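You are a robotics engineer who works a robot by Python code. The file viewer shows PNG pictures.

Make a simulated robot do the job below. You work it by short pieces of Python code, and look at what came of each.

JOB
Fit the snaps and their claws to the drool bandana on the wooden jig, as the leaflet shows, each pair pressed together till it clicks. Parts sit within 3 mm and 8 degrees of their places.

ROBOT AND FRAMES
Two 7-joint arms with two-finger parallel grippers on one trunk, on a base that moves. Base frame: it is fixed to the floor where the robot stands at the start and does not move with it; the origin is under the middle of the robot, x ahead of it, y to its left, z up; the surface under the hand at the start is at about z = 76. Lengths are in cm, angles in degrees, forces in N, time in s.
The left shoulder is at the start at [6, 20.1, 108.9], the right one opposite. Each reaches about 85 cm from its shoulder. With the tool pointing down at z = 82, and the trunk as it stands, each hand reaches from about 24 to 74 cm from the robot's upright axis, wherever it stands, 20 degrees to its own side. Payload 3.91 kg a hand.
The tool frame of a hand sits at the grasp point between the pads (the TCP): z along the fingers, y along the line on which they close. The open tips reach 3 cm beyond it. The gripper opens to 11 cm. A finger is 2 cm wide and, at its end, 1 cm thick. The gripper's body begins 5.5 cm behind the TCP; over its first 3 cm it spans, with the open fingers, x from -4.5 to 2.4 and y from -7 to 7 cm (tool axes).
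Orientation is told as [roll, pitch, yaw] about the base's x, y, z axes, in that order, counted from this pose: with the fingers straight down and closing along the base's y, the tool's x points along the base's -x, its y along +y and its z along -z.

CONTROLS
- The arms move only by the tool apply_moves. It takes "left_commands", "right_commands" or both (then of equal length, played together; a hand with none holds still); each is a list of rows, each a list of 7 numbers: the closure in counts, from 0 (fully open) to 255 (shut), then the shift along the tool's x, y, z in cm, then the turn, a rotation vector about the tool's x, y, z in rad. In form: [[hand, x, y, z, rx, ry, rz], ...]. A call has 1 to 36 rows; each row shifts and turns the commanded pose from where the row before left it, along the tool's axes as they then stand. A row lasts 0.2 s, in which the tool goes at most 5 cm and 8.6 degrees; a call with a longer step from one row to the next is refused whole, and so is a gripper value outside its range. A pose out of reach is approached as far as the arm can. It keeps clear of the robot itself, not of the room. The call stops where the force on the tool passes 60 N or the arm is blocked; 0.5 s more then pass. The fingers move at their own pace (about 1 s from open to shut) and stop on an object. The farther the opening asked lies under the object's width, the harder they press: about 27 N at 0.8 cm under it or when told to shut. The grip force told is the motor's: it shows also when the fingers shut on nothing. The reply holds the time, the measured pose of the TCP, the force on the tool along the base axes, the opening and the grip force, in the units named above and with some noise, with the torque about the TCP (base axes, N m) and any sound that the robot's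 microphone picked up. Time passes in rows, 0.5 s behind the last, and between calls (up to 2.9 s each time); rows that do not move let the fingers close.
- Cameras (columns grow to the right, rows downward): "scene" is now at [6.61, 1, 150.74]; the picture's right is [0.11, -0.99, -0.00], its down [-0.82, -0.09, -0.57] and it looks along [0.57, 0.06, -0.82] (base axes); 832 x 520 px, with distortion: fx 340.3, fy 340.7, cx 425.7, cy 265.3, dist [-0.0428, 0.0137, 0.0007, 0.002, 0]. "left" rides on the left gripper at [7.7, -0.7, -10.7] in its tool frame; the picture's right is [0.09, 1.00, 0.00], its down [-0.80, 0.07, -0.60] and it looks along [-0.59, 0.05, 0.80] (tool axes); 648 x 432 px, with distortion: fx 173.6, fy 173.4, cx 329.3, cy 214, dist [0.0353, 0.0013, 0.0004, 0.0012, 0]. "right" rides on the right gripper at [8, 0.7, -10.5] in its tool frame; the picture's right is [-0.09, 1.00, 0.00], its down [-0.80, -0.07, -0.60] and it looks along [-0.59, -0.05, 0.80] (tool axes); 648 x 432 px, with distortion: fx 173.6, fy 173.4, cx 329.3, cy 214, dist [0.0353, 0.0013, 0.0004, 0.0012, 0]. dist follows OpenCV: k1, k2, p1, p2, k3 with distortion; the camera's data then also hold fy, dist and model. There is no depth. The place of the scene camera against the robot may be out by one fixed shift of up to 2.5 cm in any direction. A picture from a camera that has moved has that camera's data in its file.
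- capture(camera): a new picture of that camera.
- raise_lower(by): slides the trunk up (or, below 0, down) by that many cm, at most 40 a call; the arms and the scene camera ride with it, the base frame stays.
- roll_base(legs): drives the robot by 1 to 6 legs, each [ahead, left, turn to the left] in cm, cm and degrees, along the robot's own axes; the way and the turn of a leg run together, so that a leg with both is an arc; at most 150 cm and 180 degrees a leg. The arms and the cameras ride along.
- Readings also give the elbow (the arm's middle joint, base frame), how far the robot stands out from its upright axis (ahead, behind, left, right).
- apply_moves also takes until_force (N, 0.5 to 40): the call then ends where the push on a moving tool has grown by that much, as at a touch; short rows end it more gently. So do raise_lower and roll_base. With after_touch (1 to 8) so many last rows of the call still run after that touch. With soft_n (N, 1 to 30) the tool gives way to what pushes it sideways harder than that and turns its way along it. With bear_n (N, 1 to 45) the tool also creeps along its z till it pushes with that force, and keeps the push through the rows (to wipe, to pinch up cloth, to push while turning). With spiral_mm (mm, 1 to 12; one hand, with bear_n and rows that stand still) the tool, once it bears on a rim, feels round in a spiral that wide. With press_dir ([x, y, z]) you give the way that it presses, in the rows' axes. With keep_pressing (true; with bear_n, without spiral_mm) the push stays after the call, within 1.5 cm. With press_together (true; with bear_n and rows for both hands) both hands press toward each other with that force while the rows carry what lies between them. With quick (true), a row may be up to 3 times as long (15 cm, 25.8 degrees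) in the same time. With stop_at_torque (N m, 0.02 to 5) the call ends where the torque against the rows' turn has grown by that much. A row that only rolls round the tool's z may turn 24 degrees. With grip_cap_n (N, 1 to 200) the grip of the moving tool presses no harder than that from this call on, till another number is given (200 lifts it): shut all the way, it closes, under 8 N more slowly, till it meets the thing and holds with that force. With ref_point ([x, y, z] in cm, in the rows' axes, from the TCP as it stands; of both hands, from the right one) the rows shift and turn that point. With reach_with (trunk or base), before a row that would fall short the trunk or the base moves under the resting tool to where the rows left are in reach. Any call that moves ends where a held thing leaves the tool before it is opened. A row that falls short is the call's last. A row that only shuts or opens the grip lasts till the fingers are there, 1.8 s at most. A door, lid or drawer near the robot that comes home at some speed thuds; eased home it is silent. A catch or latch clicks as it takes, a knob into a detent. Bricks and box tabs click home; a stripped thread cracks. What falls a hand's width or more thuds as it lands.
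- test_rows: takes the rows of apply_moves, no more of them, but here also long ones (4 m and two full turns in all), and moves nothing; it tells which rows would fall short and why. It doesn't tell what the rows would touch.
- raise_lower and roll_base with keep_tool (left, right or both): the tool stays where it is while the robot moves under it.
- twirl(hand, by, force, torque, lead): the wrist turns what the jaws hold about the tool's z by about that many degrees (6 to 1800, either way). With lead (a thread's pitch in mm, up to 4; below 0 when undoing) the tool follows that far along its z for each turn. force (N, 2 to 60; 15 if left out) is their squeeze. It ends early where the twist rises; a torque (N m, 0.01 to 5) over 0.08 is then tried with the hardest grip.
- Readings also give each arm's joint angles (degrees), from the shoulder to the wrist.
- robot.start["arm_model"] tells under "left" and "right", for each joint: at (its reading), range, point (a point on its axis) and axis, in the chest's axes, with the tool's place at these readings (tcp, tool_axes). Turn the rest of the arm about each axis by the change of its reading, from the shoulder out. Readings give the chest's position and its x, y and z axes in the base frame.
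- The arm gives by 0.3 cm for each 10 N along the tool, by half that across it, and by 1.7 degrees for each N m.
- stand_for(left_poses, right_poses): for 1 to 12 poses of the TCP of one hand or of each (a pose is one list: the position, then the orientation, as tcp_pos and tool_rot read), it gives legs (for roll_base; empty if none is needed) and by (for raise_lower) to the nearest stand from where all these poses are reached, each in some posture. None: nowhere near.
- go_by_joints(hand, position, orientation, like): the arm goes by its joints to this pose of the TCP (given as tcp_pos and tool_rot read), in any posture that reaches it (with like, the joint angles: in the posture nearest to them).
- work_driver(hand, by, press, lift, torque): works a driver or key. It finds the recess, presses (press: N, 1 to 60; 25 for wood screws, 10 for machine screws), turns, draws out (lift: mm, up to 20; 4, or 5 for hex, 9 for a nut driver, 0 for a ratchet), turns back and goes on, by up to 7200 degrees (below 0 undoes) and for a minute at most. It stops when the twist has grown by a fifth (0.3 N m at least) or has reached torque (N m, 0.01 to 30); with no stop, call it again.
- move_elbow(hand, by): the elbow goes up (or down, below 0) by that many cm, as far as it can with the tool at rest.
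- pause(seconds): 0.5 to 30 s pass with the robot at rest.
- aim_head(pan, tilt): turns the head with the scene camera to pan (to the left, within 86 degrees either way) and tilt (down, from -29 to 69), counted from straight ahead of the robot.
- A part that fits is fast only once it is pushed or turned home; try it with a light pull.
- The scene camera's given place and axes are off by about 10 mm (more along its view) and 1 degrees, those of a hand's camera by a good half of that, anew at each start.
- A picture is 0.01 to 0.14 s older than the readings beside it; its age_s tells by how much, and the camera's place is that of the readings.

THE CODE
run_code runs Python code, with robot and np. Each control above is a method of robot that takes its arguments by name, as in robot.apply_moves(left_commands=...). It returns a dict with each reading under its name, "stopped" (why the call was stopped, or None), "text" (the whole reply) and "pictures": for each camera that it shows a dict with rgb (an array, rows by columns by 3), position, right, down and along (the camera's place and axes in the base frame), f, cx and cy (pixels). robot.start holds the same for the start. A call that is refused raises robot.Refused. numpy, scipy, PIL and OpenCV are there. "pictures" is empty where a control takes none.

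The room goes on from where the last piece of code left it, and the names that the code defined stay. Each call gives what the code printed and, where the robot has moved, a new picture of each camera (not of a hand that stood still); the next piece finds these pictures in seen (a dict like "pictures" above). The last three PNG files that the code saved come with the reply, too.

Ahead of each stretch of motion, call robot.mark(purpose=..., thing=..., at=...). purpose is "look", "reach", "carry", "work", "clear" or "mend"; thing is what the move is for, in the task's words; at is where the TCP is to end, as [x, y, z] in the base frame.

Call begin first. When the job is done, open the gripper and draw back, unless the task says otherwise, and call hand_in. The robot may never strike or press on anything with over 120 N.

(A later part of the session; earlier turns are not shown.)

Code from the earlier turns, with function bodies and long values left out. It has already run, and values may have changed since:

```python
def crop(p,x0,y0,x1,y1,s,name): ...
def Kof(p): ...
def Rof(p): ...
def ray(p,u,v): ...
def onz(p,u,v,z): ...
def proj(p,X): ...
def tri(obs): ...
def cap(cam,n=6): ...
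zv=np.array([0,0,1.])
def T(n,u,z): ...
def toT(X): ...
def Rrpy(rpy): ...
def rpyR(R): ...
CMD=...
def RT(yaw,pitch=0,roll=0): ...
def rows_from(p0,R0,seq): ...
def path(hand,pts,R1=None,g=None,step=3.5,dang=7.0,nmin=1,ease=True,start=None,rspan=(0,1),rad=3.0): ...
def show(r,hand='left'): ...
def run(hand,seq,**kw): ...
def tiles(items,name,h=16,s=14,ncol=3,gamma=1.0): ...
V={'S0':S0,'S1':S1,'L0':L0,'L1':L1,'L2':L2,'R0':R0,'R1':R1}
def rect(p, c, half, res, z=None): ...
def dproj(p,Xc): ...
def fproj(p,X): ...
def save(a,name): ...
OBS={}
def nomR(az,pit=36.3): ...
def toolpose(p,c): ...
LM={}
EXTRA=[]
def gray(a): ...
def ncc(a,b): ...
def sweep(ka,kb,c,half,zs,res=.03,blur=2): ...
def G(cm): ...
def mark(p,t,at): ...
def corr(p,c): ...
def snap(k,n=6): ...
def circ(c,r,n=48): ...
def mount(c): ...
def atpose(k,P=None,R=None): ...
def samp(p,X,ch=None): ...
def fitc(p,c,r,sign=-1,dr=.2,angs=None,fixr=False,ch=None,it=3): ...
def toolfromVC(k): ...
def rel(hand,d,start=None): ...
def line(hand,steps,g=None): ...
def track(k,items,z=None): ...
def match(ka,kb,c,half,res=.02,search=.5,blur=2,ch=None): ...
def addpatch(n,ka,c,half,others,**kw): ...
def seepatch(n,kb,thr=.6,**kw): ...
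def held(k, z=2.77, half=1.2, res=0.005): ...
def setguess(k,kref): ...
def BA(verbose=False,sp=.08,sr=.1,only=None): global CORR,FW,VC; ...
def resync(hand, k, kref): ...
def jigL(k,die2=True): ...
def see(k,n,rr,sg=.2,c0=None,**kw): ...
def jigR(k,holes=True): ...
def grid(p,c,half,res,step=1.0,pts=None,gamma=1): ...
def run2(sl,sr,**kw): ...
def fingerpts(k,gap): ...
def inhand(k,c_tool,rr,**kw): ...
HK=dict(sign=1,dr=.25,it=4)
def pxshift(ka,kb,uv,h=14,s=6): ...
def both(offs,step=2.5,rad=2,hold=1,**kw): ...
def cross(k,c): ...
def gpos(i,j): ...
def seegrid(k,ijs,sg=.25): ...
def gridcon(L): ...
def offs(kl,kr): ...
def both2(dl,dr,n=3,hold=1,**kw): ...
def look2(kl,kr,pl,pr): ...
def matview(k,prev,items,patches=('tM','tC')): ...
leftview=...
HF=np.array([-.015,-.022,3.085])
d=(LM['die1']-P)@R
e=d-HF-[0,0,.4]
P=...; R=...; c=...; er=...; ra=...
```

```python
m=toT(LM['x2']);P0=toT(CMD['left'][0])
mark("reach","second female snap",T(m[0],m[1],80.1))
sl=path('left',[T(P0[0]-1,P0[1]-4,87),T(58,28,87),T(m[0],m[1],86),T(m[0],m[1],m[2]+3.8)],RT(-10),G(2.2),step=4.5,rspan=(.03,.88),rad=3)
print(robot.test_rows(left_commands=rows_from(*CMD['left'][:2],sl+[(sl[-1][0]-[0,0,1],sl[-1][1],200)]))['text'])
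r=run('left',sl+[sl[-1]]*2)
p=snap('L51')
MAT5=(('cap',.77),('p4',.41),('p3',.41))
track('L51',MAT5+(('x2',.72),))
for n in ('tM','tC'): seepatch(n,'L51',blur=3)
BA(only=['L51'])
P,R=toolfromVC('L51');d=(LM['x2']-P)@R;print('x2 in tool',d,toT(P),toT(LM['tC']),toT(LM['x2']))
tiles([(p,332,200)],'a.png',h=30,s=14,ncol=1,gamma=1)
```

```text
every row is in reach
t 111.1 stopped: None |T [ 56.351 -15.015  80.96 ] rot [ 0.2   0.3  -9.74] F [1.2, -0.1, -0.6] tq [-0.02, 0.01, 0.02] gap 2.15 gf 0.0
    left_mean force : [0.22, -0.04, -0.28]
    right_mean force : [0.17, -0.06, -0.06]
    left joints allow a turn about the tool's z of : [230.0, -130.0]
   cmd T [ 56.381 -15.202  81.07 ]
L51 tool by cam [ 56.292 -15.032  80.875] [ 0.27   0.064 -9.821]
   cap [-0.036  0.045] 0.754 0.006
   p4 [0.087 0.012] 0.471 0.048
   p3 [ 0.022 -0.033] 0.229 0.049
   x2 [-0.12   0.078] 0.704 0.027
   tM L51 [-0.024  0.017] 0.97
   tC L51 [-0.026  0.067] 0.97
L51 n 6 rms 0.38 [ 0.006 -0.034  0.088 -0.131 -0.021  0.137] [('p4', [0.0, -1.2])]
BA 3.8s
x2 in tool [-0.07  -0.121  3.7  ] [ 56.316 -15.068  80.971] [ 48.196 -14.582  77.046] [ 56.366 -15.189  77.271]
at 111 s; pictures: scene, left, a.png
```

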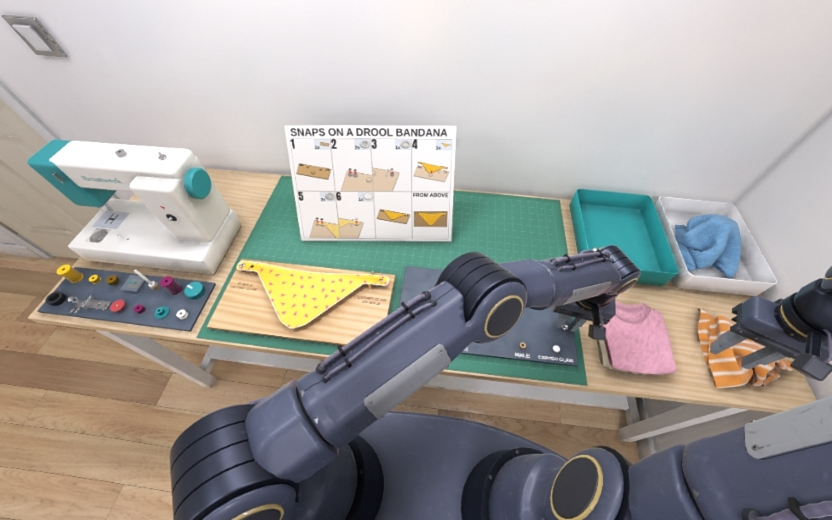

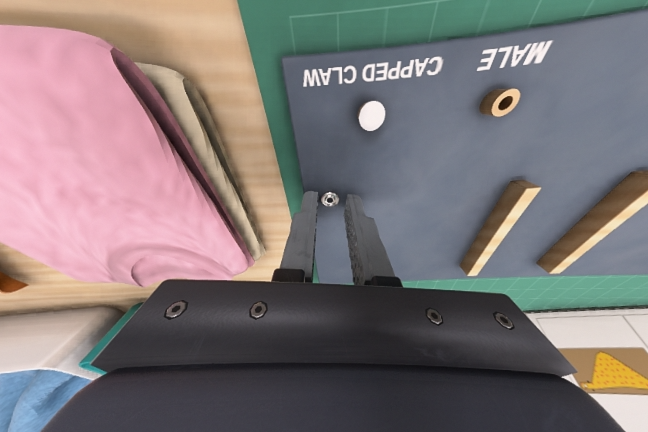

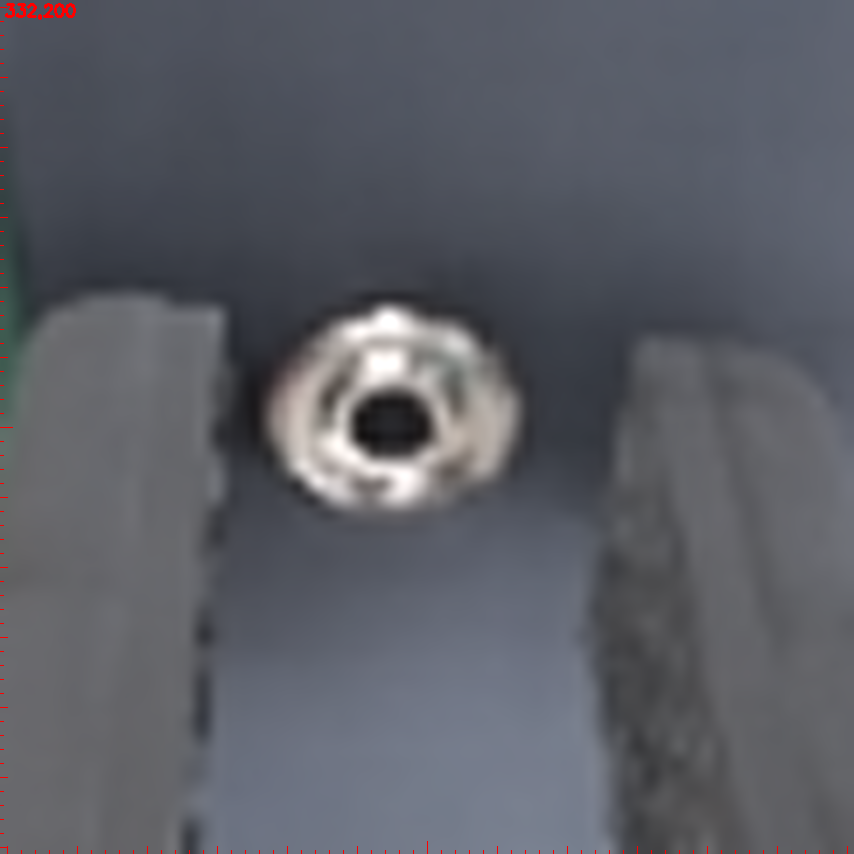

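```python
OBS.pop(('L51','p4'));OBS.pop(('L51','p3'))
LM['pegM']=LM['male'].copy();LM['pegM'][2]=LM['p4'][2]
for k in ('L51','L22','L40','R2'): see(k,'pegM',.3,sign=1,dr=.2,sg=.3)
addpatch('tC2','L51',(48.25,-10.9,77.046),(.55,1.4),['L19','L14','L2'],blur=3)
EXTRA.append(lambda L:[(L['x2'][2]-L['x1'][2])/.02,(L['tC2'][2]-L['tC'][2])/.01,(L['tM'][2]-L['tC'][2])/.015])
BA(only=['L51'])
P,R=toolfromVC('L51');d=(LM['x2']-P)@R;dz=P[2]-3-LM['tC'][2]-.06;print(d,dz)
r=run('left',line('left',[(d[0],d[1]+.02,dz*.35),(0,0,dz*.4),(0,0,dz*.25),(0,0,0),(0,0,0)]))
def mv5(k,prev,part=True):
    snap(k);setguess(k,prev);track(k,(('cap',.77),)+((('x2',.71),) if part else ()));see(k,'pegM',.3,sign=1,dr=.2,sg=.3)
    for n in ('tM','tC','tC2'): seepatch(n,k,blur=3)
    BA(only=[k]);P,R=toolfromVC(k);d=(LM['x2']-P)@R;h=P[2]-3-LM['tC'][2];print(d,h);return d,h
d,h=mv5('L52','L51')
if h>.08 or h<.02 or np.abs(d[:2]+[0,.02]).max()>.1:
    r=run('left',line('left',[(d[0],d[1]+.02,h-.05),(0,0,0)]))
r=run('left',line('left',[(0,0,0)],g=255),grip_cap_n=14)
d,h=mv5('L53','L52',False)
print(inhand('L53',(0,0,d[2]),.71,angs=np.r_[-50:51:5,130:231:5],dr=.15),inhand('L53',(0,0,2.71+h),.25,sign=1,dr=.15))
tiles([(V['L52'],332,205),(V['L53'],332,205)],'a.png',h=24,s=14,ncol=2,gamma=1)
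```

```text
L51 pegM [-0.031  0.046] 0.327 0.005
   L22 pegM [-0.008 -0.021] 0.326 0.007
   L40 pegM [0.021 0.032] 0.324 0.009
   R2 pegM [-0.098  0.018] 0.317 0.008
   tC2 L19 [ 0.004 -0.002] 0.97
   tC2 L14 [ 0.008 -0.   ] 0.97
   tC2 L2 [0.001 0.011] 0.97
L51 n 6 rms 0.09 [ 0.003 -0.053  0.083 -0.054 -0.032  0.019] []
BA 4.3s
[-0.079 -0.108  3.709] 0.8605261331350413
t 112.2 stopped: None |T [ 56.44  -15.046  80.09 ] rot [ 0.3   0.3  -9.74] F [0.2, 0.1, 0.2] tq [-0.01, -0.03, -0.02] gap 2.15 gf 0.2
    left_mean force : [-0.09, -0.07, -0.09]
    right_mean force : [0.28, 0.27, -0.57]
    left joints allow a turn about the tool's z of : [230.0, -130.0]
   cmd T [ 56.443 -15.303  80.21 ]
L52 tool by cam [ 56.454 -15.193  80.025] [ 0.27   0.063 -9.761]
   cap [-0.083  0.045] 0.764 0.005
   x2 [-0.103  0.043] 0.687 0.033
   L52 pegM [-0.084  0.081] 0.329 0.005
   tM L52 [-0.095  0.09 ] 0.97
   tC L52 [-0.099  0.037] 0.97
   tC2 L52 [-0.098  0.054] 1.0
L52 n 6 rms 0.09 [ 0.007 -0.02   0.03  -0.059 -0.033 -0.002] []
BA 3.6s
[ 0.106 -0.     2.81 ] 0.022784717722160508
t 112.7 stopped: None |T [ 56.417 -15.082  80.1  ] rot [ 0.2   0.3  -9.74] F [0.6, 0.0, 0.1] tq [-0.01, 0.0, 0.01] gap 2.15 gf 0.0
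    left joints allow a turn about the tool's z of : [230.0, -130.0]
   cmd T [ 56.343 -15.265  80.237]
t 114.0 stopped: None |T [ 56.385 -15.12   80.1  ] rot [ 0.    0.2  -9.84] F [0.1, -1.0, -0.6] tq [-0.03, -0.03, 0.01] gap 1.38 gf 12.8
    left_mean force : [0.23, 0.2, 0.01]
    right_mean force : [-0.25, 0.06, -0.08]
    left joints allow a turn about the tool's z of : [230.0, -130.0]
   cmd T [ 56.343 -15.265  80.237]
L53 tool by cam [ 56.464 -15.141  80.053] [ 0.035  0.058 -9.846]
   cap [0.069 0.012] 0.764 0.007
   L53 pegM [0.069 0.062] 0.328 0.005
   tM L53 [0.059 0.071] 0.97
   tC L53 [0.064 0.007] 0.97
   tC2 L53 [0.061 0.02 ] 1.0
L53 n 5 rms 0.03 [-0.143 -0.012 -0.001 -0.004  0.037  0.048] []
BA 3.9s
[-0.063  0.     2.795] 0.007278807343794824
(array([ 0.008, -0.037,  2.795]), np.float64(0.684), 0.032) (array([-0.021, -0.033,  2.717]), np.float64(0.255), 0.013)
at 114 s; pictures: scene, left, a.png
```

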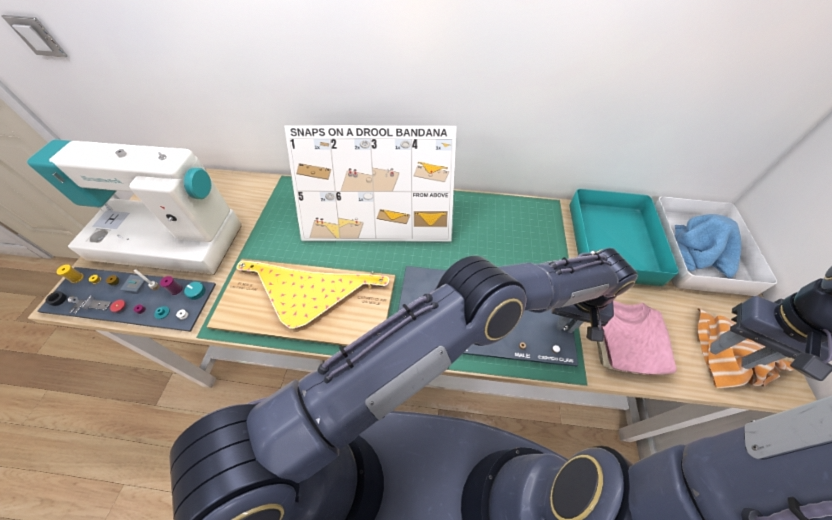

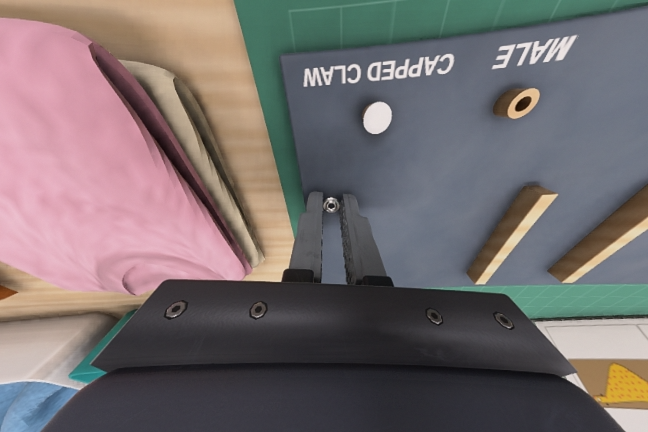

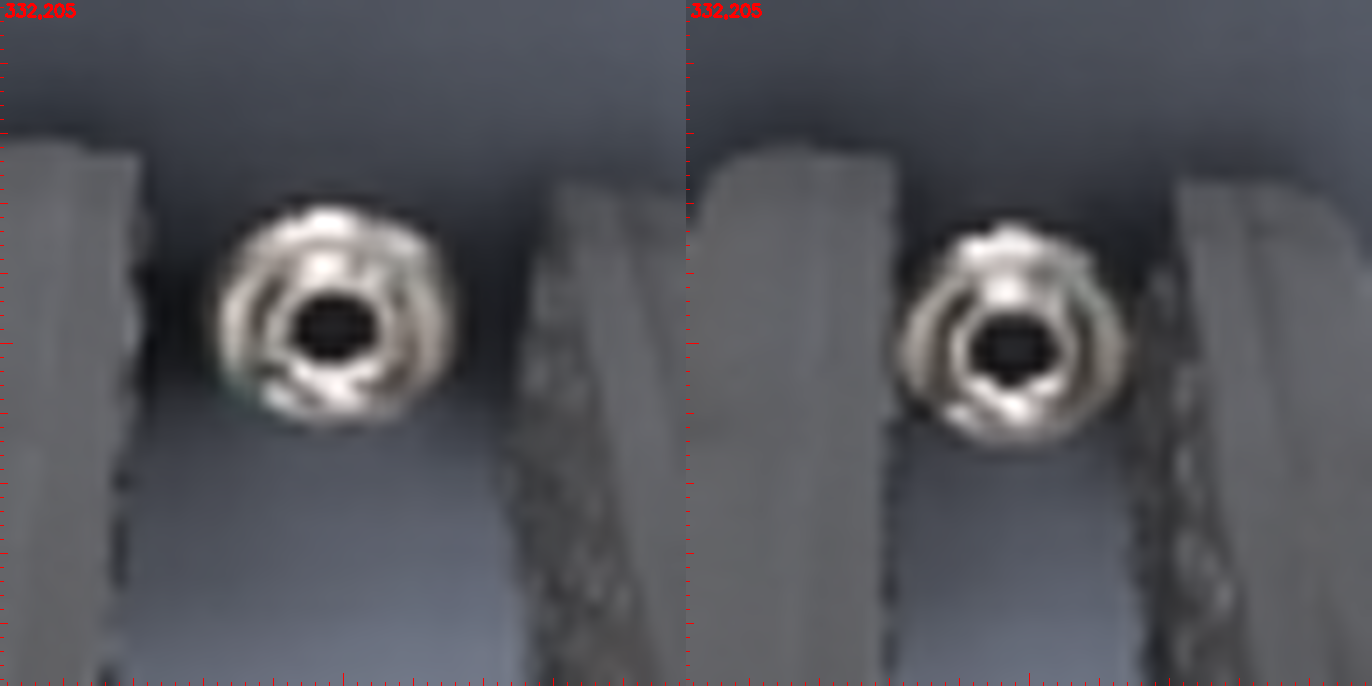

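```python
dd=toT(LM['die2']);mark("carry","second female snap",LM['die2']+[0,0,3.45])
P0=toT(CMD['left'][0]);HF=np.array([-.015,-.025,3.015])
seq=path('left',[T(P0[0],P0[1],85.5),T(58,28,86.5),T(dd[0]+.03,dd[1]-.1,86),T(dd[0]+.03,dd[1]-.1,82.8)],RT(80),step=4.2,rspan=(.07,.9),rad=3)
r=run('left',seq+[seq[-1]]*2)
P,R=leftview('L54');e=(LM['die2']-P)@R-HF-[0,0,.4];print(e,inhand('L54',(0,0,2.72),.25,sign=1,dr=.15))
if 1.3<r['left_finger_gap']<1.45:
    dz=e[2]-.27
    r=run('left',line('left',[(e[0],e[1],dz*.6),(0,0,dz*.4),(0,0,0),(0,0,0)]))
    P,R=leftview('L55','L54');e=(LM['die2']-P)@R-HF-[0,0,.4];print(e)
    tiles([(V['L54'],332,205),(V['L55'],332,205)],'a.png',h=28,s=12,ncol=2,gamma=1)
```

```text
t 119.9 stopped: None |T [63.794 63.864 82.84 ] rot [ 0.3  -0.3  80.26] F [-0.4, 1.0, 0.6] tq [0.01, -0.01, -0.03] gap 1.38 gf 13.9
    left_mean force : [-0.06, 0.22, -0.07]
    right_mean force : [0.05, 0.22, -0.33]
    left joints allow a turn about the tool's z of : [250.0, -150.0]
   cmd T [63.826 63.691 82.8  ]
L54 tool by cam [63.75  63.63  82.853] [ 0.278 -0.291 80.197]
   grid L54 [[0.08, -0.04], [0.08, -0.05], [0.08, -0.08], [0.12, -0.03], [0.12, -0.07]]
   txtL1 L54 [ 0.036 -0.029] 0.93
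   txtL2 L54 [ 0.032 -0.045] 0.95
   bob L54 [-0.013  0.022] 0.97
L54 n 8 rms 0.03 [-0.027  0.074 -0.065  0.023  0.025  0.012] []
BA 4.5s
[-0.068 -0.079  0.876] (array([-0.011, -0.031,  2.72 ]), np.float64(0.263), 0.015)
t 120.8 stopped: None |T [63.795 63.813 82.24 ] rot [ 0.3  -0.3  80.26] F [-0.2, 0.0, -0.2] tq [-0.01, -0.03, 0.0] gap 1.38 gf 13.1
    left_mean force : [0.04, 0.36, -0.77]
    right_mean force : [-0.11, -0.04, 0.25]
    left joints allow a turn about the tool's z of : [250.0, -150.0]
   cmd T [63.916 63.744 82.194]
L55 tool by cam [63.737 63.872 82.192] [ 0.252 -0.285 80.226]
   grid L55 [[-0.01, -0.03], [-0.01, -0.03], [-0.0, -0.05], [0.02, -0.01], [0.02, -0.04]]
   txtL1 L55 [-0.04 -0.01] 0.94
   txtL2 L55 [-0.042 -0.026] 0.95
   bob L55 [-0.086  0.042] 0.98
L55 n 8 rms 0.05 [ 0.048 -0.074 -0.052  0.007  0.017 -0.023] []
BA 3.3s
[0.054 0.009 0.221]
at 121 s; pictures: scene, left, a.png
```

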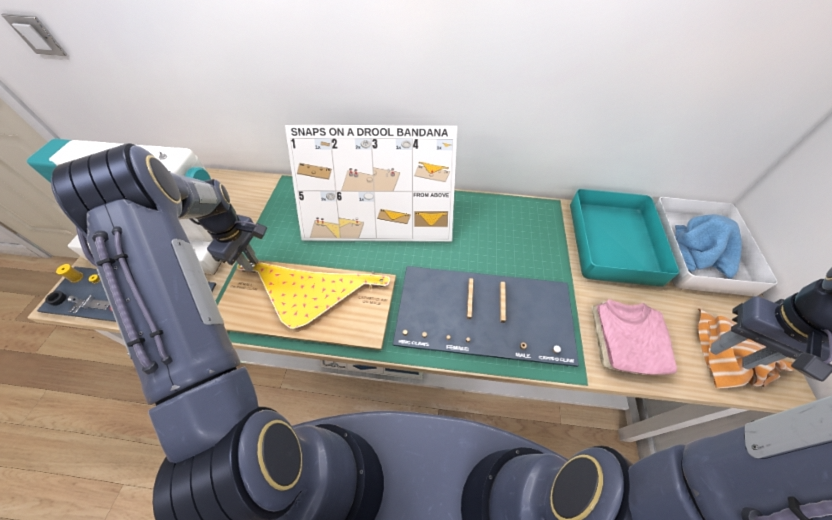

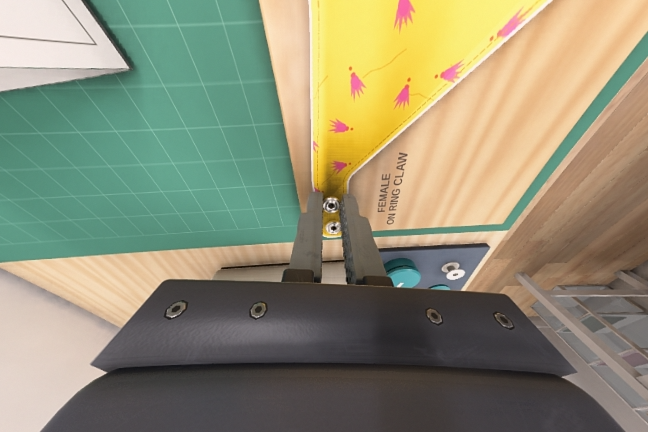

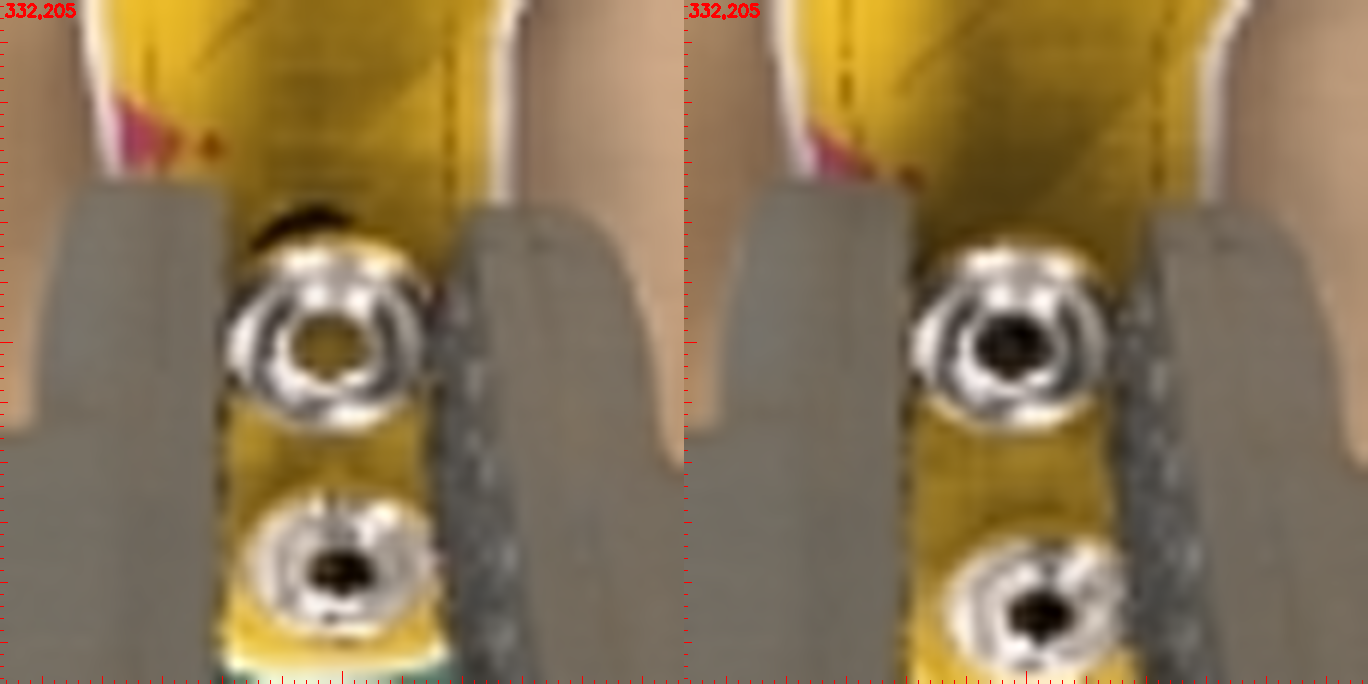

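```python
mark("work","second female snap on its ring claw",LM['die2']+[0,0,3.4])
r=run('left',line('left',[(.05,.005,0),(0,0,.02)]+[(0,0,.06)]*10+[(0,0,0)]*2))
P,R=leftview('L56');e=(LM['die2']-P)@R-HF-[0,0,.4];print(e,pxshift('L55','L56',(331,205),h=6,s=4))
for n in ('die1','die2'):
    c,ra,er=fitc(VC['L56'],LM[n]+[0,0,.68],.25,sign=1,dr=.15);print('female',n,toT(c-LM[n]),ra,er)
tiles([(V['L55'],332,205),(V['L56'],332,205)],'a.png',h=28,s=12,ncol=2,gamma=1)
```

```text
t 123.7 stopped: None |T [63.834 63.822 81.94 ] rot [ 0.4  -0.2  80.26] F [-3.6, -1.0, 9.8] tq [-0.02, 0.05, 0.03] gap 1.38 gf 13.0
    left_mean force : [-2.28, -0.23, 9.12]
    right_mean force : [-0.13, 0.1, 0.33]
    left joints allow a turn about the tool's z of : [250.0, -150.0]
    heard : snap
   cmd T [63.902 63.695 81.574]
L56 tool by cam [63.761 63.788 81.916] [ 0.44  -0.299 80.161]
   grid L56 [[-0.07, 0.04], [-0.07, 0.03], [-0.07, 0.02], [-0.06, 0.01], [-0.06, 0.01]]
   txtL1 L56 [-0.068  0.059] 0.95
   txtL2 L56 [-0.072  0.049] 0.95
   bob L56 [-0.067  0.061] 0.98
L56 n 8 rms 0.06 [ 0.061 -0.046 -0.015  0.007 -0.014  0.068] []
BA 3.7s
[ 0.009  0.035 -0.02 ] (np.float64(0.0), np.float64(0.2), 0.96)
female die1 [-0.014  0.03   0.68 ] 0.24876236713616384 0.014465187048589704
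female die2 [0.047 0.02  0.68 ] 0.2597913886373067 0.011693345169614625
at 124 s; pictures: scene, a.png
```

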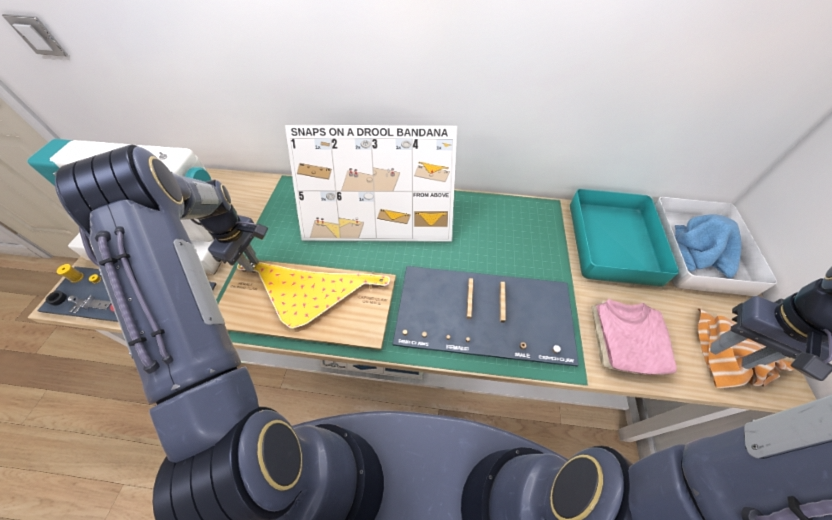

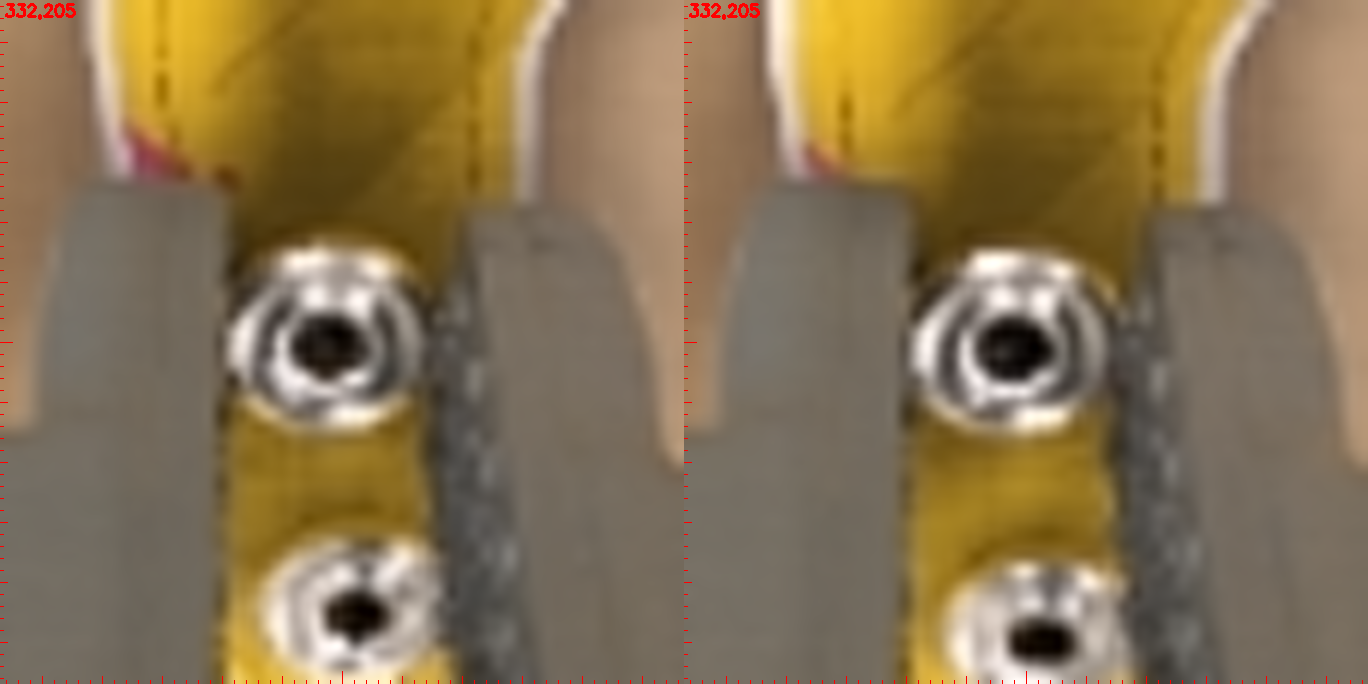

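```python
r=run('left',line('left',[(0,.03,-.17),(0,.03,-.17),(0,.01,-.17),(0,0,0),(0,0,0)]))
P,R=leftview('L57');e=(LM['die2']-P)@R-HF-[0,0,.4]
print(e,'female px',pxshift('L56','L57',(331,205),h=6,s=4),'first female px',pxshift('L56','L57',(333,229),h=6,s=4),'cloth px',pxshift('L56','L57',(340,167),h=8,s=4),'if left lying:',fproj(VC['L57'],LM['die1']+[0,0,.68])-fproj(VC['L56'],LM['die1']+[0,0,.68]))
r=run('left',line('left',[(e[0]*.7,e[1]*.5,.02),(0,0,(e[2]+.06)/2),(0,0,(e[2]+.06)/2),(0,0,0),(0,0,0)]))
P,R=leftview('L58');e=(LM['die2']-P)@R-HF-[0,0,.4];print(e)
tiles([(V['L56'],332,205),(V['L57'],332,205),(V['L58'],332,205)],'a.png',h=32,s=8,ncol=3,gamma=1)
```

```text
t 124.9 stopped: None |T [63.724 63.859 81.86 ] rot [ 0.3   0.   80.06] F [-0.3, -0.2, 0.8] tq [-0.03, -0.01, 0.01] gap 1.38 gf 13.5
    left_mean force : [-0.25, 0.1, -0.04]
    right_mean force : [0.29, -0.11, 0.15]
    left joints allow a turn about the tool's z of : [250.0, -150.0]
   cmd T [63.834 63.708 82.084]
L57 tool by cam [63.662 63.725 81.97 ] [ 0.313 -0.338 80.219]
   grid L57 [[-0.07, 0.01], [-0.07, -0.0], [-0.07, -0.01], [-0.05, 0.01], [-0.05, -0.01]]
   txtL1 L57 [-0.087  0.007] 0.95
   txtL2 L57 [-0.085 -0.008] 0.95
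   bob L57 [-0.125  0.025] 0.98
L57 n 8 rms 0.03 [ 0.074 -0.002 -0.024 -0.005 -0.004 -0.019] []
BA 3.0s
[-0.023 -0.037  0.02 ] female px (np.float64(0.0), np.float64(0.0), 0.99) first female px (np.float64(-0.8), np.float64(0.0), 0.95) cloth px (np.float64(-1.0), np.float64(0.0), 1.0) if left lying: [-0.863 -0.08 ]
t 126.0 stopped: None |T [63.754 63.906 81.85 ] rot [ 0.3  -0.1  80.06] F [0.0, -0.2, 0.7] tq [-0.04, -0.01, -0.04] gap 1.38 gf 13.1
    left_mean force : [-0.1, -0.33, 0.55]
    right_mean force : [0.35, -0.54, 0.23]
    left joints allow a turn about the tool's z of : [250.0, -150.0]
   cmd T [63.855 63.72  81.984]
L58 tool by cam [63.7   63.776 81.953] [ 0.271 -0.366 80.221]
   grid L58 [[-0.07, 0.02], [-0.06, -0.0], [-0.06, -0.01], [-0.05, 0.01], [-0.05, -0.01]]
   txtL1 L58 [-0.078  0.008] 0.95
   txtL2 L58 [-0.076 -0.006] 0.95
   bob L58 [-0.118  0.018] 0.98
L58 n 8 rms 0.04 [ 0.067 -0.001 -0.023 -0.005 -0.001 -0.022] []
BA 2.8s
[ 0.034 -0.01   0.003]
at 126 s; pictures: scene, a.png
```

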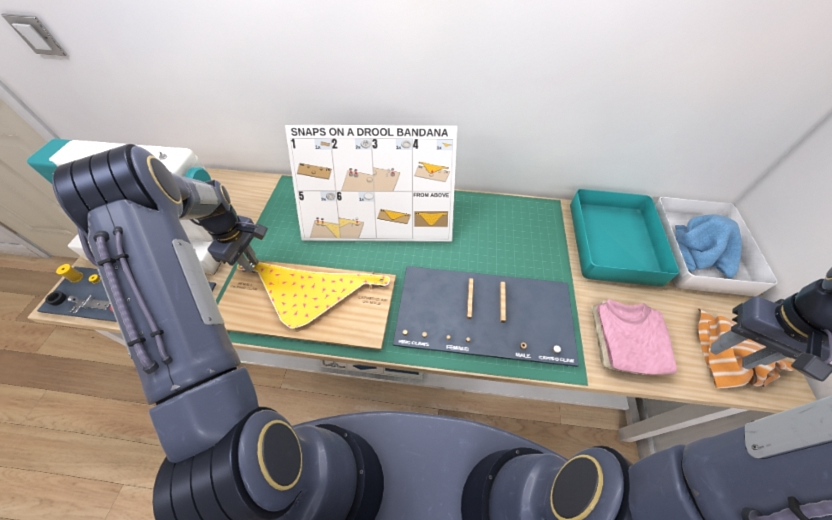

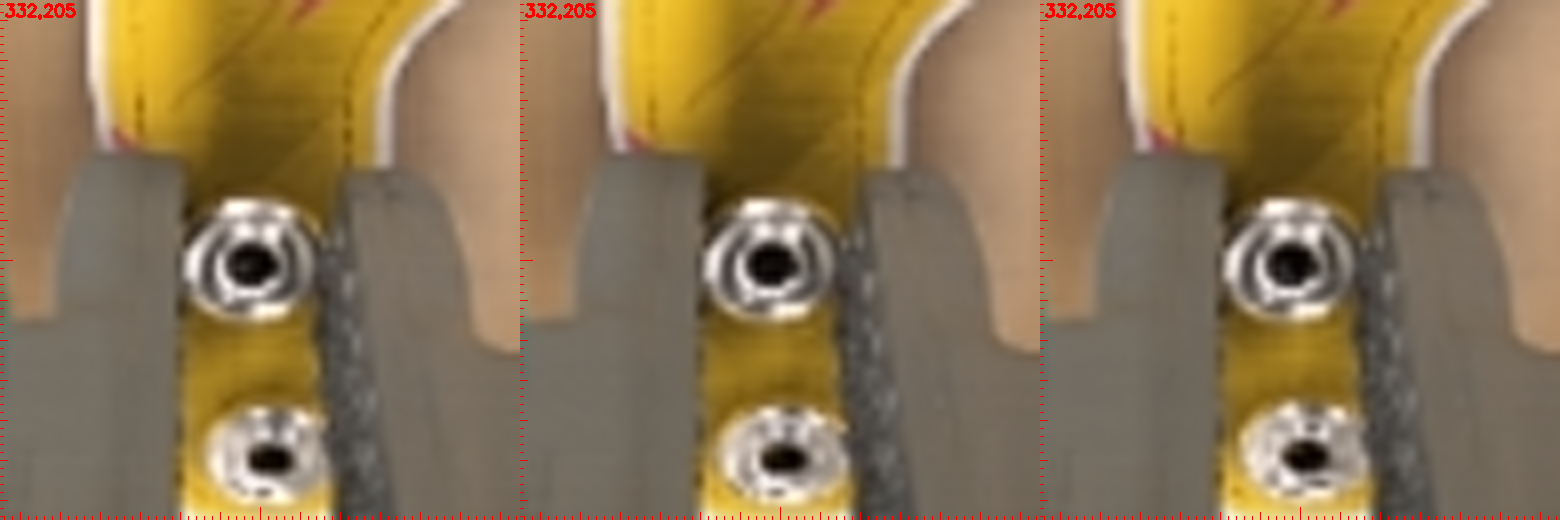

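```python
r=run('left',line('left',[(0,.01,-.13),(0,.01,-.13),(0,0,0)]))
P,R=leftview('L59');e=(LM['die2']-P)@R-HF-[0,0,.4]
print(e,'female px',pxshift('L58','L59',(331,205),h=6,s=4),'first female px',pxshift('L58','L59',(333,229),h=6,s=4),'cloth px',pxshift('L58','L59',(340,167),h=8,s=4),'if left lying:',fproj(VC['L59'],LM['die1']+[0,0,.68])-fproj(VC['L58'],LM['die1']+[0,0,.68]))
r=run('left',line('left',[(e[0]*.7,e[1]*.5,.02),(0,0,(e[2]+.07)/2),(0,0,(e[2]+.07)/2),(0,0,0),(0,0,0)]))
P,R=leftview('L60');e=(LM['die2']-P)@R-HF-[0,0,.4];print(e)
tiles([(V['L58'],332,205),(V['L59'],332,205),(V['L60'],332,205)],'a.png',h=32,s=8,ncol=3,gamma=1)
```

```text
t 126.7 stopped: None |T [63.756 63.897 81.97 ] rot [ 0.3  -0.1  80.06] F [0.1, 0.0, -0.1] tq [-0.02, -0.01, -0.02] gap 1.38 gf 13.2
    left joints allow a turn about the tool's z of : [250.0, -150.0]
   cmd T [63.835 63.724 82.244]
L59 tool by cam [63.778 63.748 82.094] [ 0.371 -0.365 80.167]
   grid L59 [[0.03, -0.05], [0.03, -0.04], [0.03, -0.04], [0.02, -0.05], [0.01, -0.05]]
   txtL1 L59 [ 0.052 -0.034] 0.94
   txtL2 L59 [ 0.052 -0.034] 0.95
   bob L59 [ 0.037 -0.005] 0.98
L59 n 8 rms 0.04 [-0.032  0.041  0.016 -0.016 -0.024  0.04 ] []
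BA 3.0s
[ 0.021 -0.046  0.184] female px (np.float64(0.0), np.float64(0.0), 1.0) first female px (np.float64(-0.2), np.float64(-0.2), 0.94) cloth px (np.float64(-0.2), np.float64(0.0), 1.0) if left lying: [-0.481 -1.243]
t 127.8 stopped: None |T [63.757 63.846 81.8  ] rot [ 0.2   0.   80.06] F [0.9, -0.7, 1.2] tq [-0.03, -0.01, 0.0] gap 1.38 gf 13.0
    left_mean force : [0.14, -0.43, 0.7]
    right_mean force : [-0.1, 0.03, -0.05]
    left joints allow a turn about the tool's z of : [250.0, -150.0]
   cmd T [63.855 63.706 81.97 ]
L60 tool by cam [63.735 63.87  81.875] [ 0.358 -0.299 80.19 ]
   grid L60 [[-0.09, 0.03], [-0.08, 0.05], [-0.08, 0.07], [-0.12, 0.02], [-0.12, 0.05]]
   txtL1 L60 [-0.035  0.037] 0.95
   txtL2 L60 [-0.034  0.043] 0.95
   bob L60 [-0.033  0.03 ] 0.98
L60 n 8 rms 0.03 [ 0.028 -0.065  0.053 -0.033 -0.054  0.005] []
BA 4.1s
[ 0.052  0.003 -0.001]
at 128 s; pictures: scene, a.png
```

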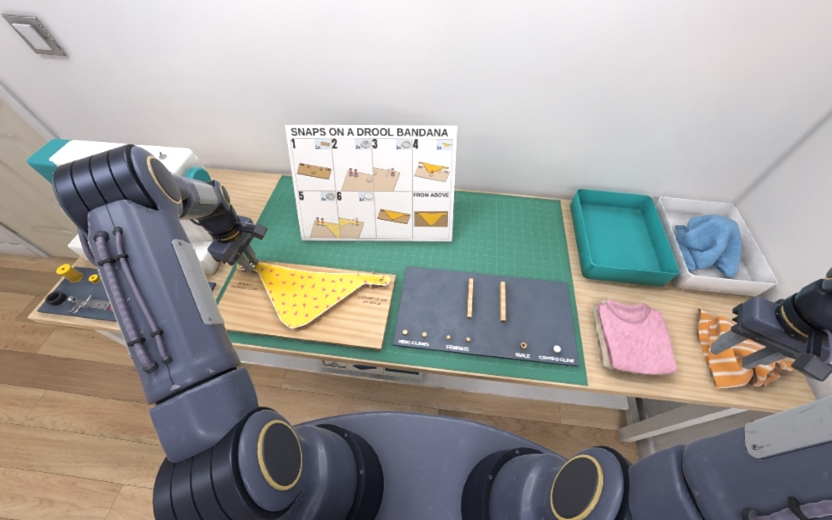

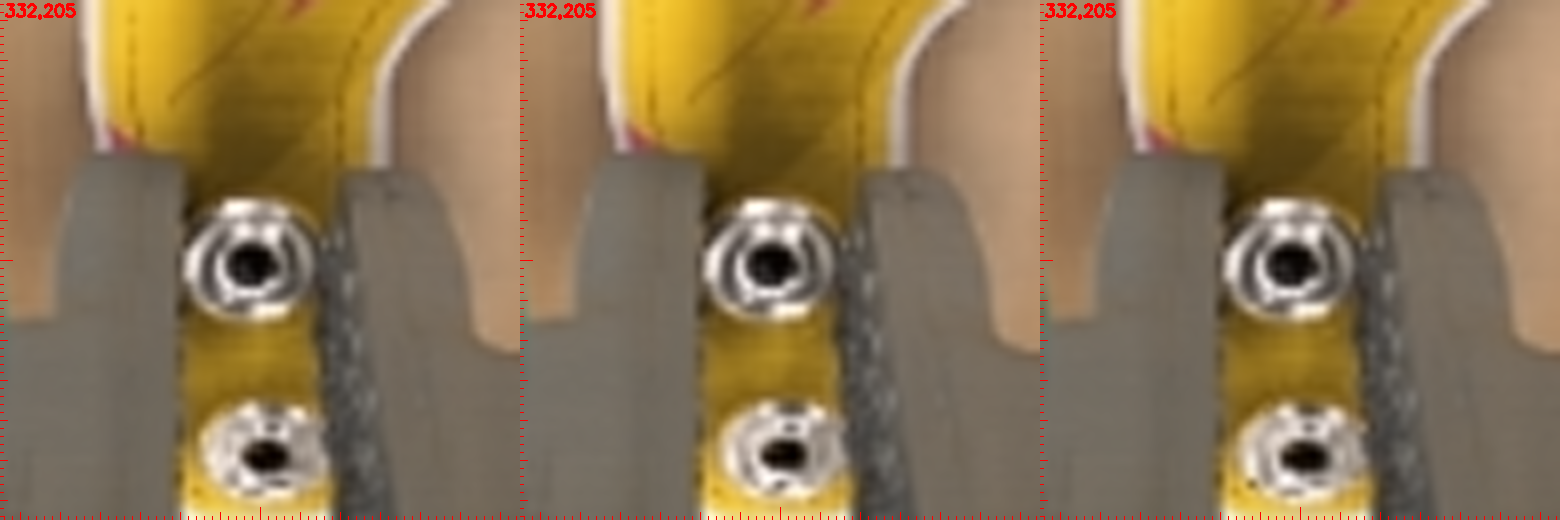

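```python
mark("clear","second female snap",CMD['left'][0]+[0,0,3])
r=run('left',line('left',[(0,0,0)],g=G(2.3)))
r=run('left',line('left',[(0,0,-.9),(0,0,-1.5)]))
P,R=leftview('L61');p=VC['L61']
for n in ('die1','die2'):
    c,ra,er=fitc(p,LM[n]+[0,0,.68],.25,sign=1,dr=.15);print('female',n,toT(c-LM[n]),ra,er)
m=toT(LM['cap']);P0=toT(CMD['left'][0]);print(m,toT(LM['pegM']),toT(LM['tC']))
mark("reach","capped claw",T(m[0],m[1],m[2]+2.8))
sl=path('left',[T(P0[0]-1,P0[1]-4,87),T(56,28,87),T(m[0],m[1],86.5),T(m[0],m[1],m[2]+3.7)],RT(0),step=4.5,rspan=(.03,.88),rad=3)
r=run('left',sl+[sl[-1]]*2)
def mv6(k,prev=None,part=True):
    snap(k)
    if prev: setguess(k,prev)
    track(k,(('p4',.41),)+((('cap',.76),) if part else ()));see(k,'pegM',.32,sign=1,dr=.2,sg=.3)
    for n in ('tM','tC'): seepatch(n,k,blur=3,thr=.85)
    BA(only=[k]);P,R=toolfromVC(k);d=(LM['cap']-P)@R;print(d);return d
d=mv6('L62')
tiles([(V['L61'],332,200),(V['L62'],332,200)],'a.png',h=28,s=12,ncol=2,gamma=1)
```

```text
t 128.6 stopped: None |T [63.724 63.859 81.78 ] rot [ 0.3   0.   80.06] F [-0.5, -0.1, 1.5] tq [-0.01, 0.02, -0.01] gap 2.28 gf 0.5
    left_mean force : [-0.07, -0.18, 1.39]
    right_mean force : [0.07, 0.25, -0.04]
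    left joints allow a turn about the tool's z of : [250.0, -150.0]
   cmd T [63.855 63.706 81.97 ]
t 129.5 stopped: None |T [63.717 63.796 84.19 ] rot [ 0.3   0.   80.06] F [0.0, 0.9, 0.9] tq [0.0, 0.0, 0.0] gap 2.28 gf 0.1
    left joints allow a turn about the tool's z of : [250.0, -150.0]
   cmd T [63.855 63.706 84.37 ]
L61 tool by cam [63.736 63.863 84.355] [ 0.372 -0.297 80.247]
   grid L61 [[0.03, 0.14], [0.04, 0.12], [0.04, 0.09], [0.07, 0.15], [0.08, 0.11]]
   txtL1 L61 [-0.034  0.153] 0.94
   txtL2 L61 [-0.029  0.12 ] 0.96
   bob L61 [-0.134  0.229] 0.98
L61 n 8 rms 0.04 [-0.024 -0.065 -0.089 -0.047  0.007 -0.051] []
BA 4.4s
female die1 [-0.053  0.035  0.68 ] 0.24944210986458348 0.010113032945834056
female die2 [-0.074  0.023  0.68 ] 0.2586871893010102 0.006510915045715168
[ 50.358 -12.323  78.189] [50.454 -4.836 78.011] [ 48.204 -14.579  77.042]
t 134.7 stopped: None |T [ 50.258 -12.212  81.55 ] rot [0.   0.2  0.26] F [0.3, 0.2, 0.1] tq [0.02, -0.07, 0.03] gap 2.28 gf 0.0
    left_mean force : [-0.03, -0.1, -0.26]
    right_mean force : [-0.06, 0.33, -0.14]
    left joints allow a turn about the tool's z of : [260.0, -130.0]
   cmd T [ 50.358 -12.323  81.889]
L62 tool by cam [ 50.228 -12.334  81.583] [-0.074 -0.026  0.382]
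   p4 [-0.057 -0.157] 0.421 0.019
   cap [-0.01  -0.047] 0.758 0.009
   L62 pegM [-0.026 -0.074] 0.317 0.008
   tM L62 [-0.014 -0.069] 0.96
   tC L62 [ 0.003 -0.047] 0.99
L62 n 5 rms 0.04 [-0.003  0.036  0.035  0.058 -0.014 -0.051] []
BA 2.1s
[-0.14  -0.03   3.432]
at 135 s; pictures: scene, left, a.png
```

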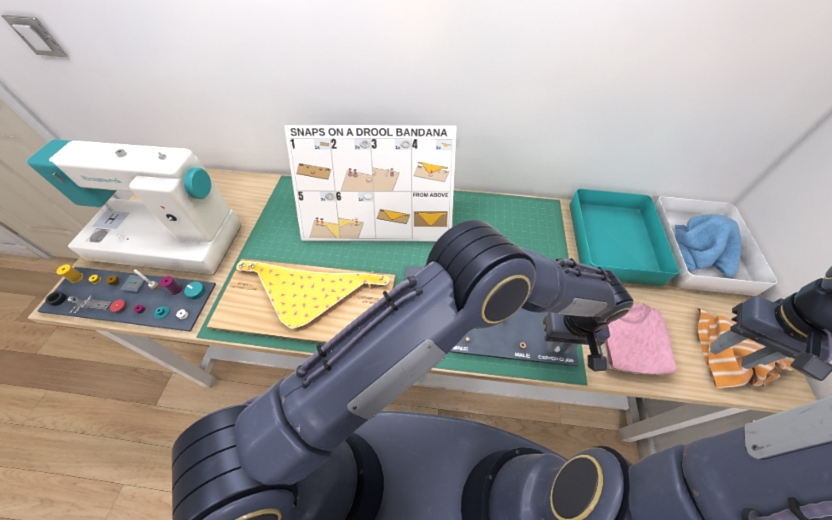

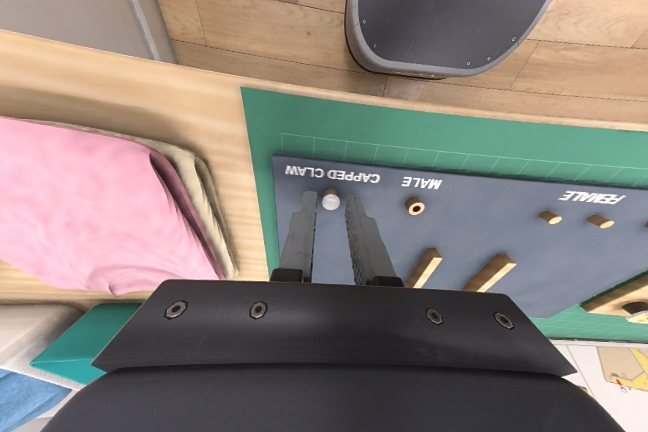

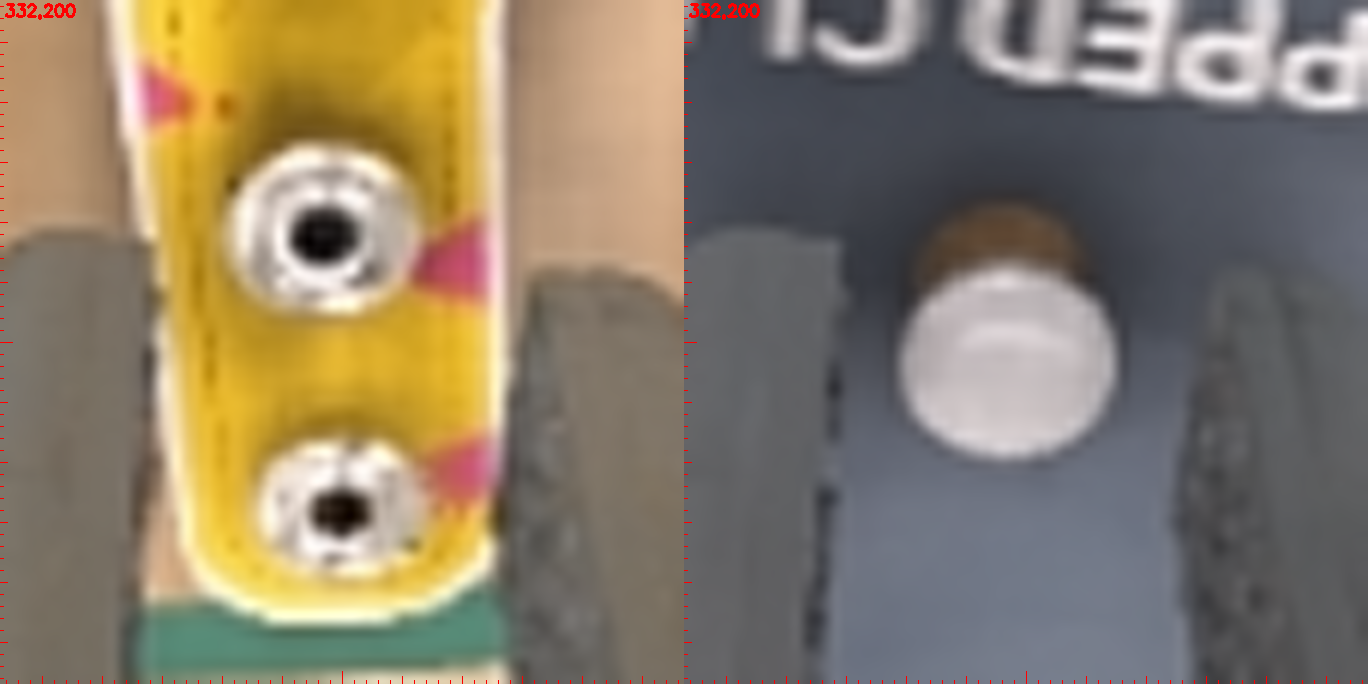

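```python
its=[]
for k in ('L4','L5','L3'):
    p=VC[k];c=LM['cap'];v=p['position']-c;v[2]=0;v/=np.linalg.norm(v)
    zz=np.arange(76.8,78.5,.02);w=np.cross(v,zv)
    pr=np.mean([[samp(p,np.array([[*(c+.75*(v*np.cos(a)+w*np.sin(a)))[:2],z] for z in zz]),ch) for ch in ((1,0,0),(0,0,1))] for a in np.radians([-30,-15,0,15,30])],0)
    print(k,[(round(z,2),int(a),int(b)) for z,a,b in zip(zz,*pr) if z>77.8][::2])
    its.append((p,*fproj(p,c-[0,0,.2]),np.vstack([fproj(p,circ([c[0],c[1],z],.75)) for z in (78.02,)])))
tiles(its,'a.png',h=24,s=10)
```

```text
L4 [(np.float64(77.82), 113, 66), (np.float64(77.86), 113, 66), (np.float64(77.9), 112, 67), (np.float64(77.94), 111, 69), (np.float64(77.98), 114, 78), (np.float64(78.02), 130, 103), (np.float64(78.06), 146, 127), (np.float64(78.1), 145, 133), (np.float64(78.14), 158, 150), (np.float64(78.18), 209, 202), (np.float64(78.22), 243, 237), (np.float64(78.26), 247, 241), (np.float64(78.3), 246, 240), (np.float64(78.34), 246, 239), (np.float64(78.38), 246, 239), (np.float64(78.42), 246, 239), (np.float64(78.46), 246, 239), (np.float64(78.5), 246, 239)]
L5 [(np.float64(77.82), 111, 64), (np.float64(77.86), 112, 66), (np.float64(77.9), 113, 68), (np.float64(77.94), 112, 72), (np.float64(77.98), 114, 80), (np.float64(78.02), 128, 104), (np.float64(78.06), 145, 129), (np.float64(78.1), 146, 135), (np.float64(78.14), 164, 156), (np.float64(78.18), 212, 204), (np.float64(78.22), 246, 238), (np.float64(78.26), 250, 242), (np.float64(78.3), 248, 240), (np.float64(78.34), 248, 239), (np.float64(78.38), 248, 239), (np.float64(78.42), 248, 239), (np.float64(78.46), 248, 239), (np.float64(78.5), 248, 239)]
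L3 [(np.float64(77.82), 112, 64), (np.float64(77.86), 112, 66), (np.float64(77.9), 112, 68), (np.float64(77.94), 112, 71), (np.float64(77.98), 115, 80), (np.float64(78.02), 127, 100), (np.float64(78.06), 141, 121), (np.float64(78.1), 143, 130), (np.float64(78.14), 158, 148), (np.float64(78.18), 202, 193), (np.float64(78.22), 239, 231), (np.float64(78.26), 251, 243), (np.float64(78.3), 250, 242), (np.float64(78.34), 250, 240), (np.float64(78.38), 250, 240), (np.float64(78.42), 250, 240), (np.float64(78.46), 250, 240), (np.float64(78.5), 250, 241)]
at 135 s; pictures: a.png
```

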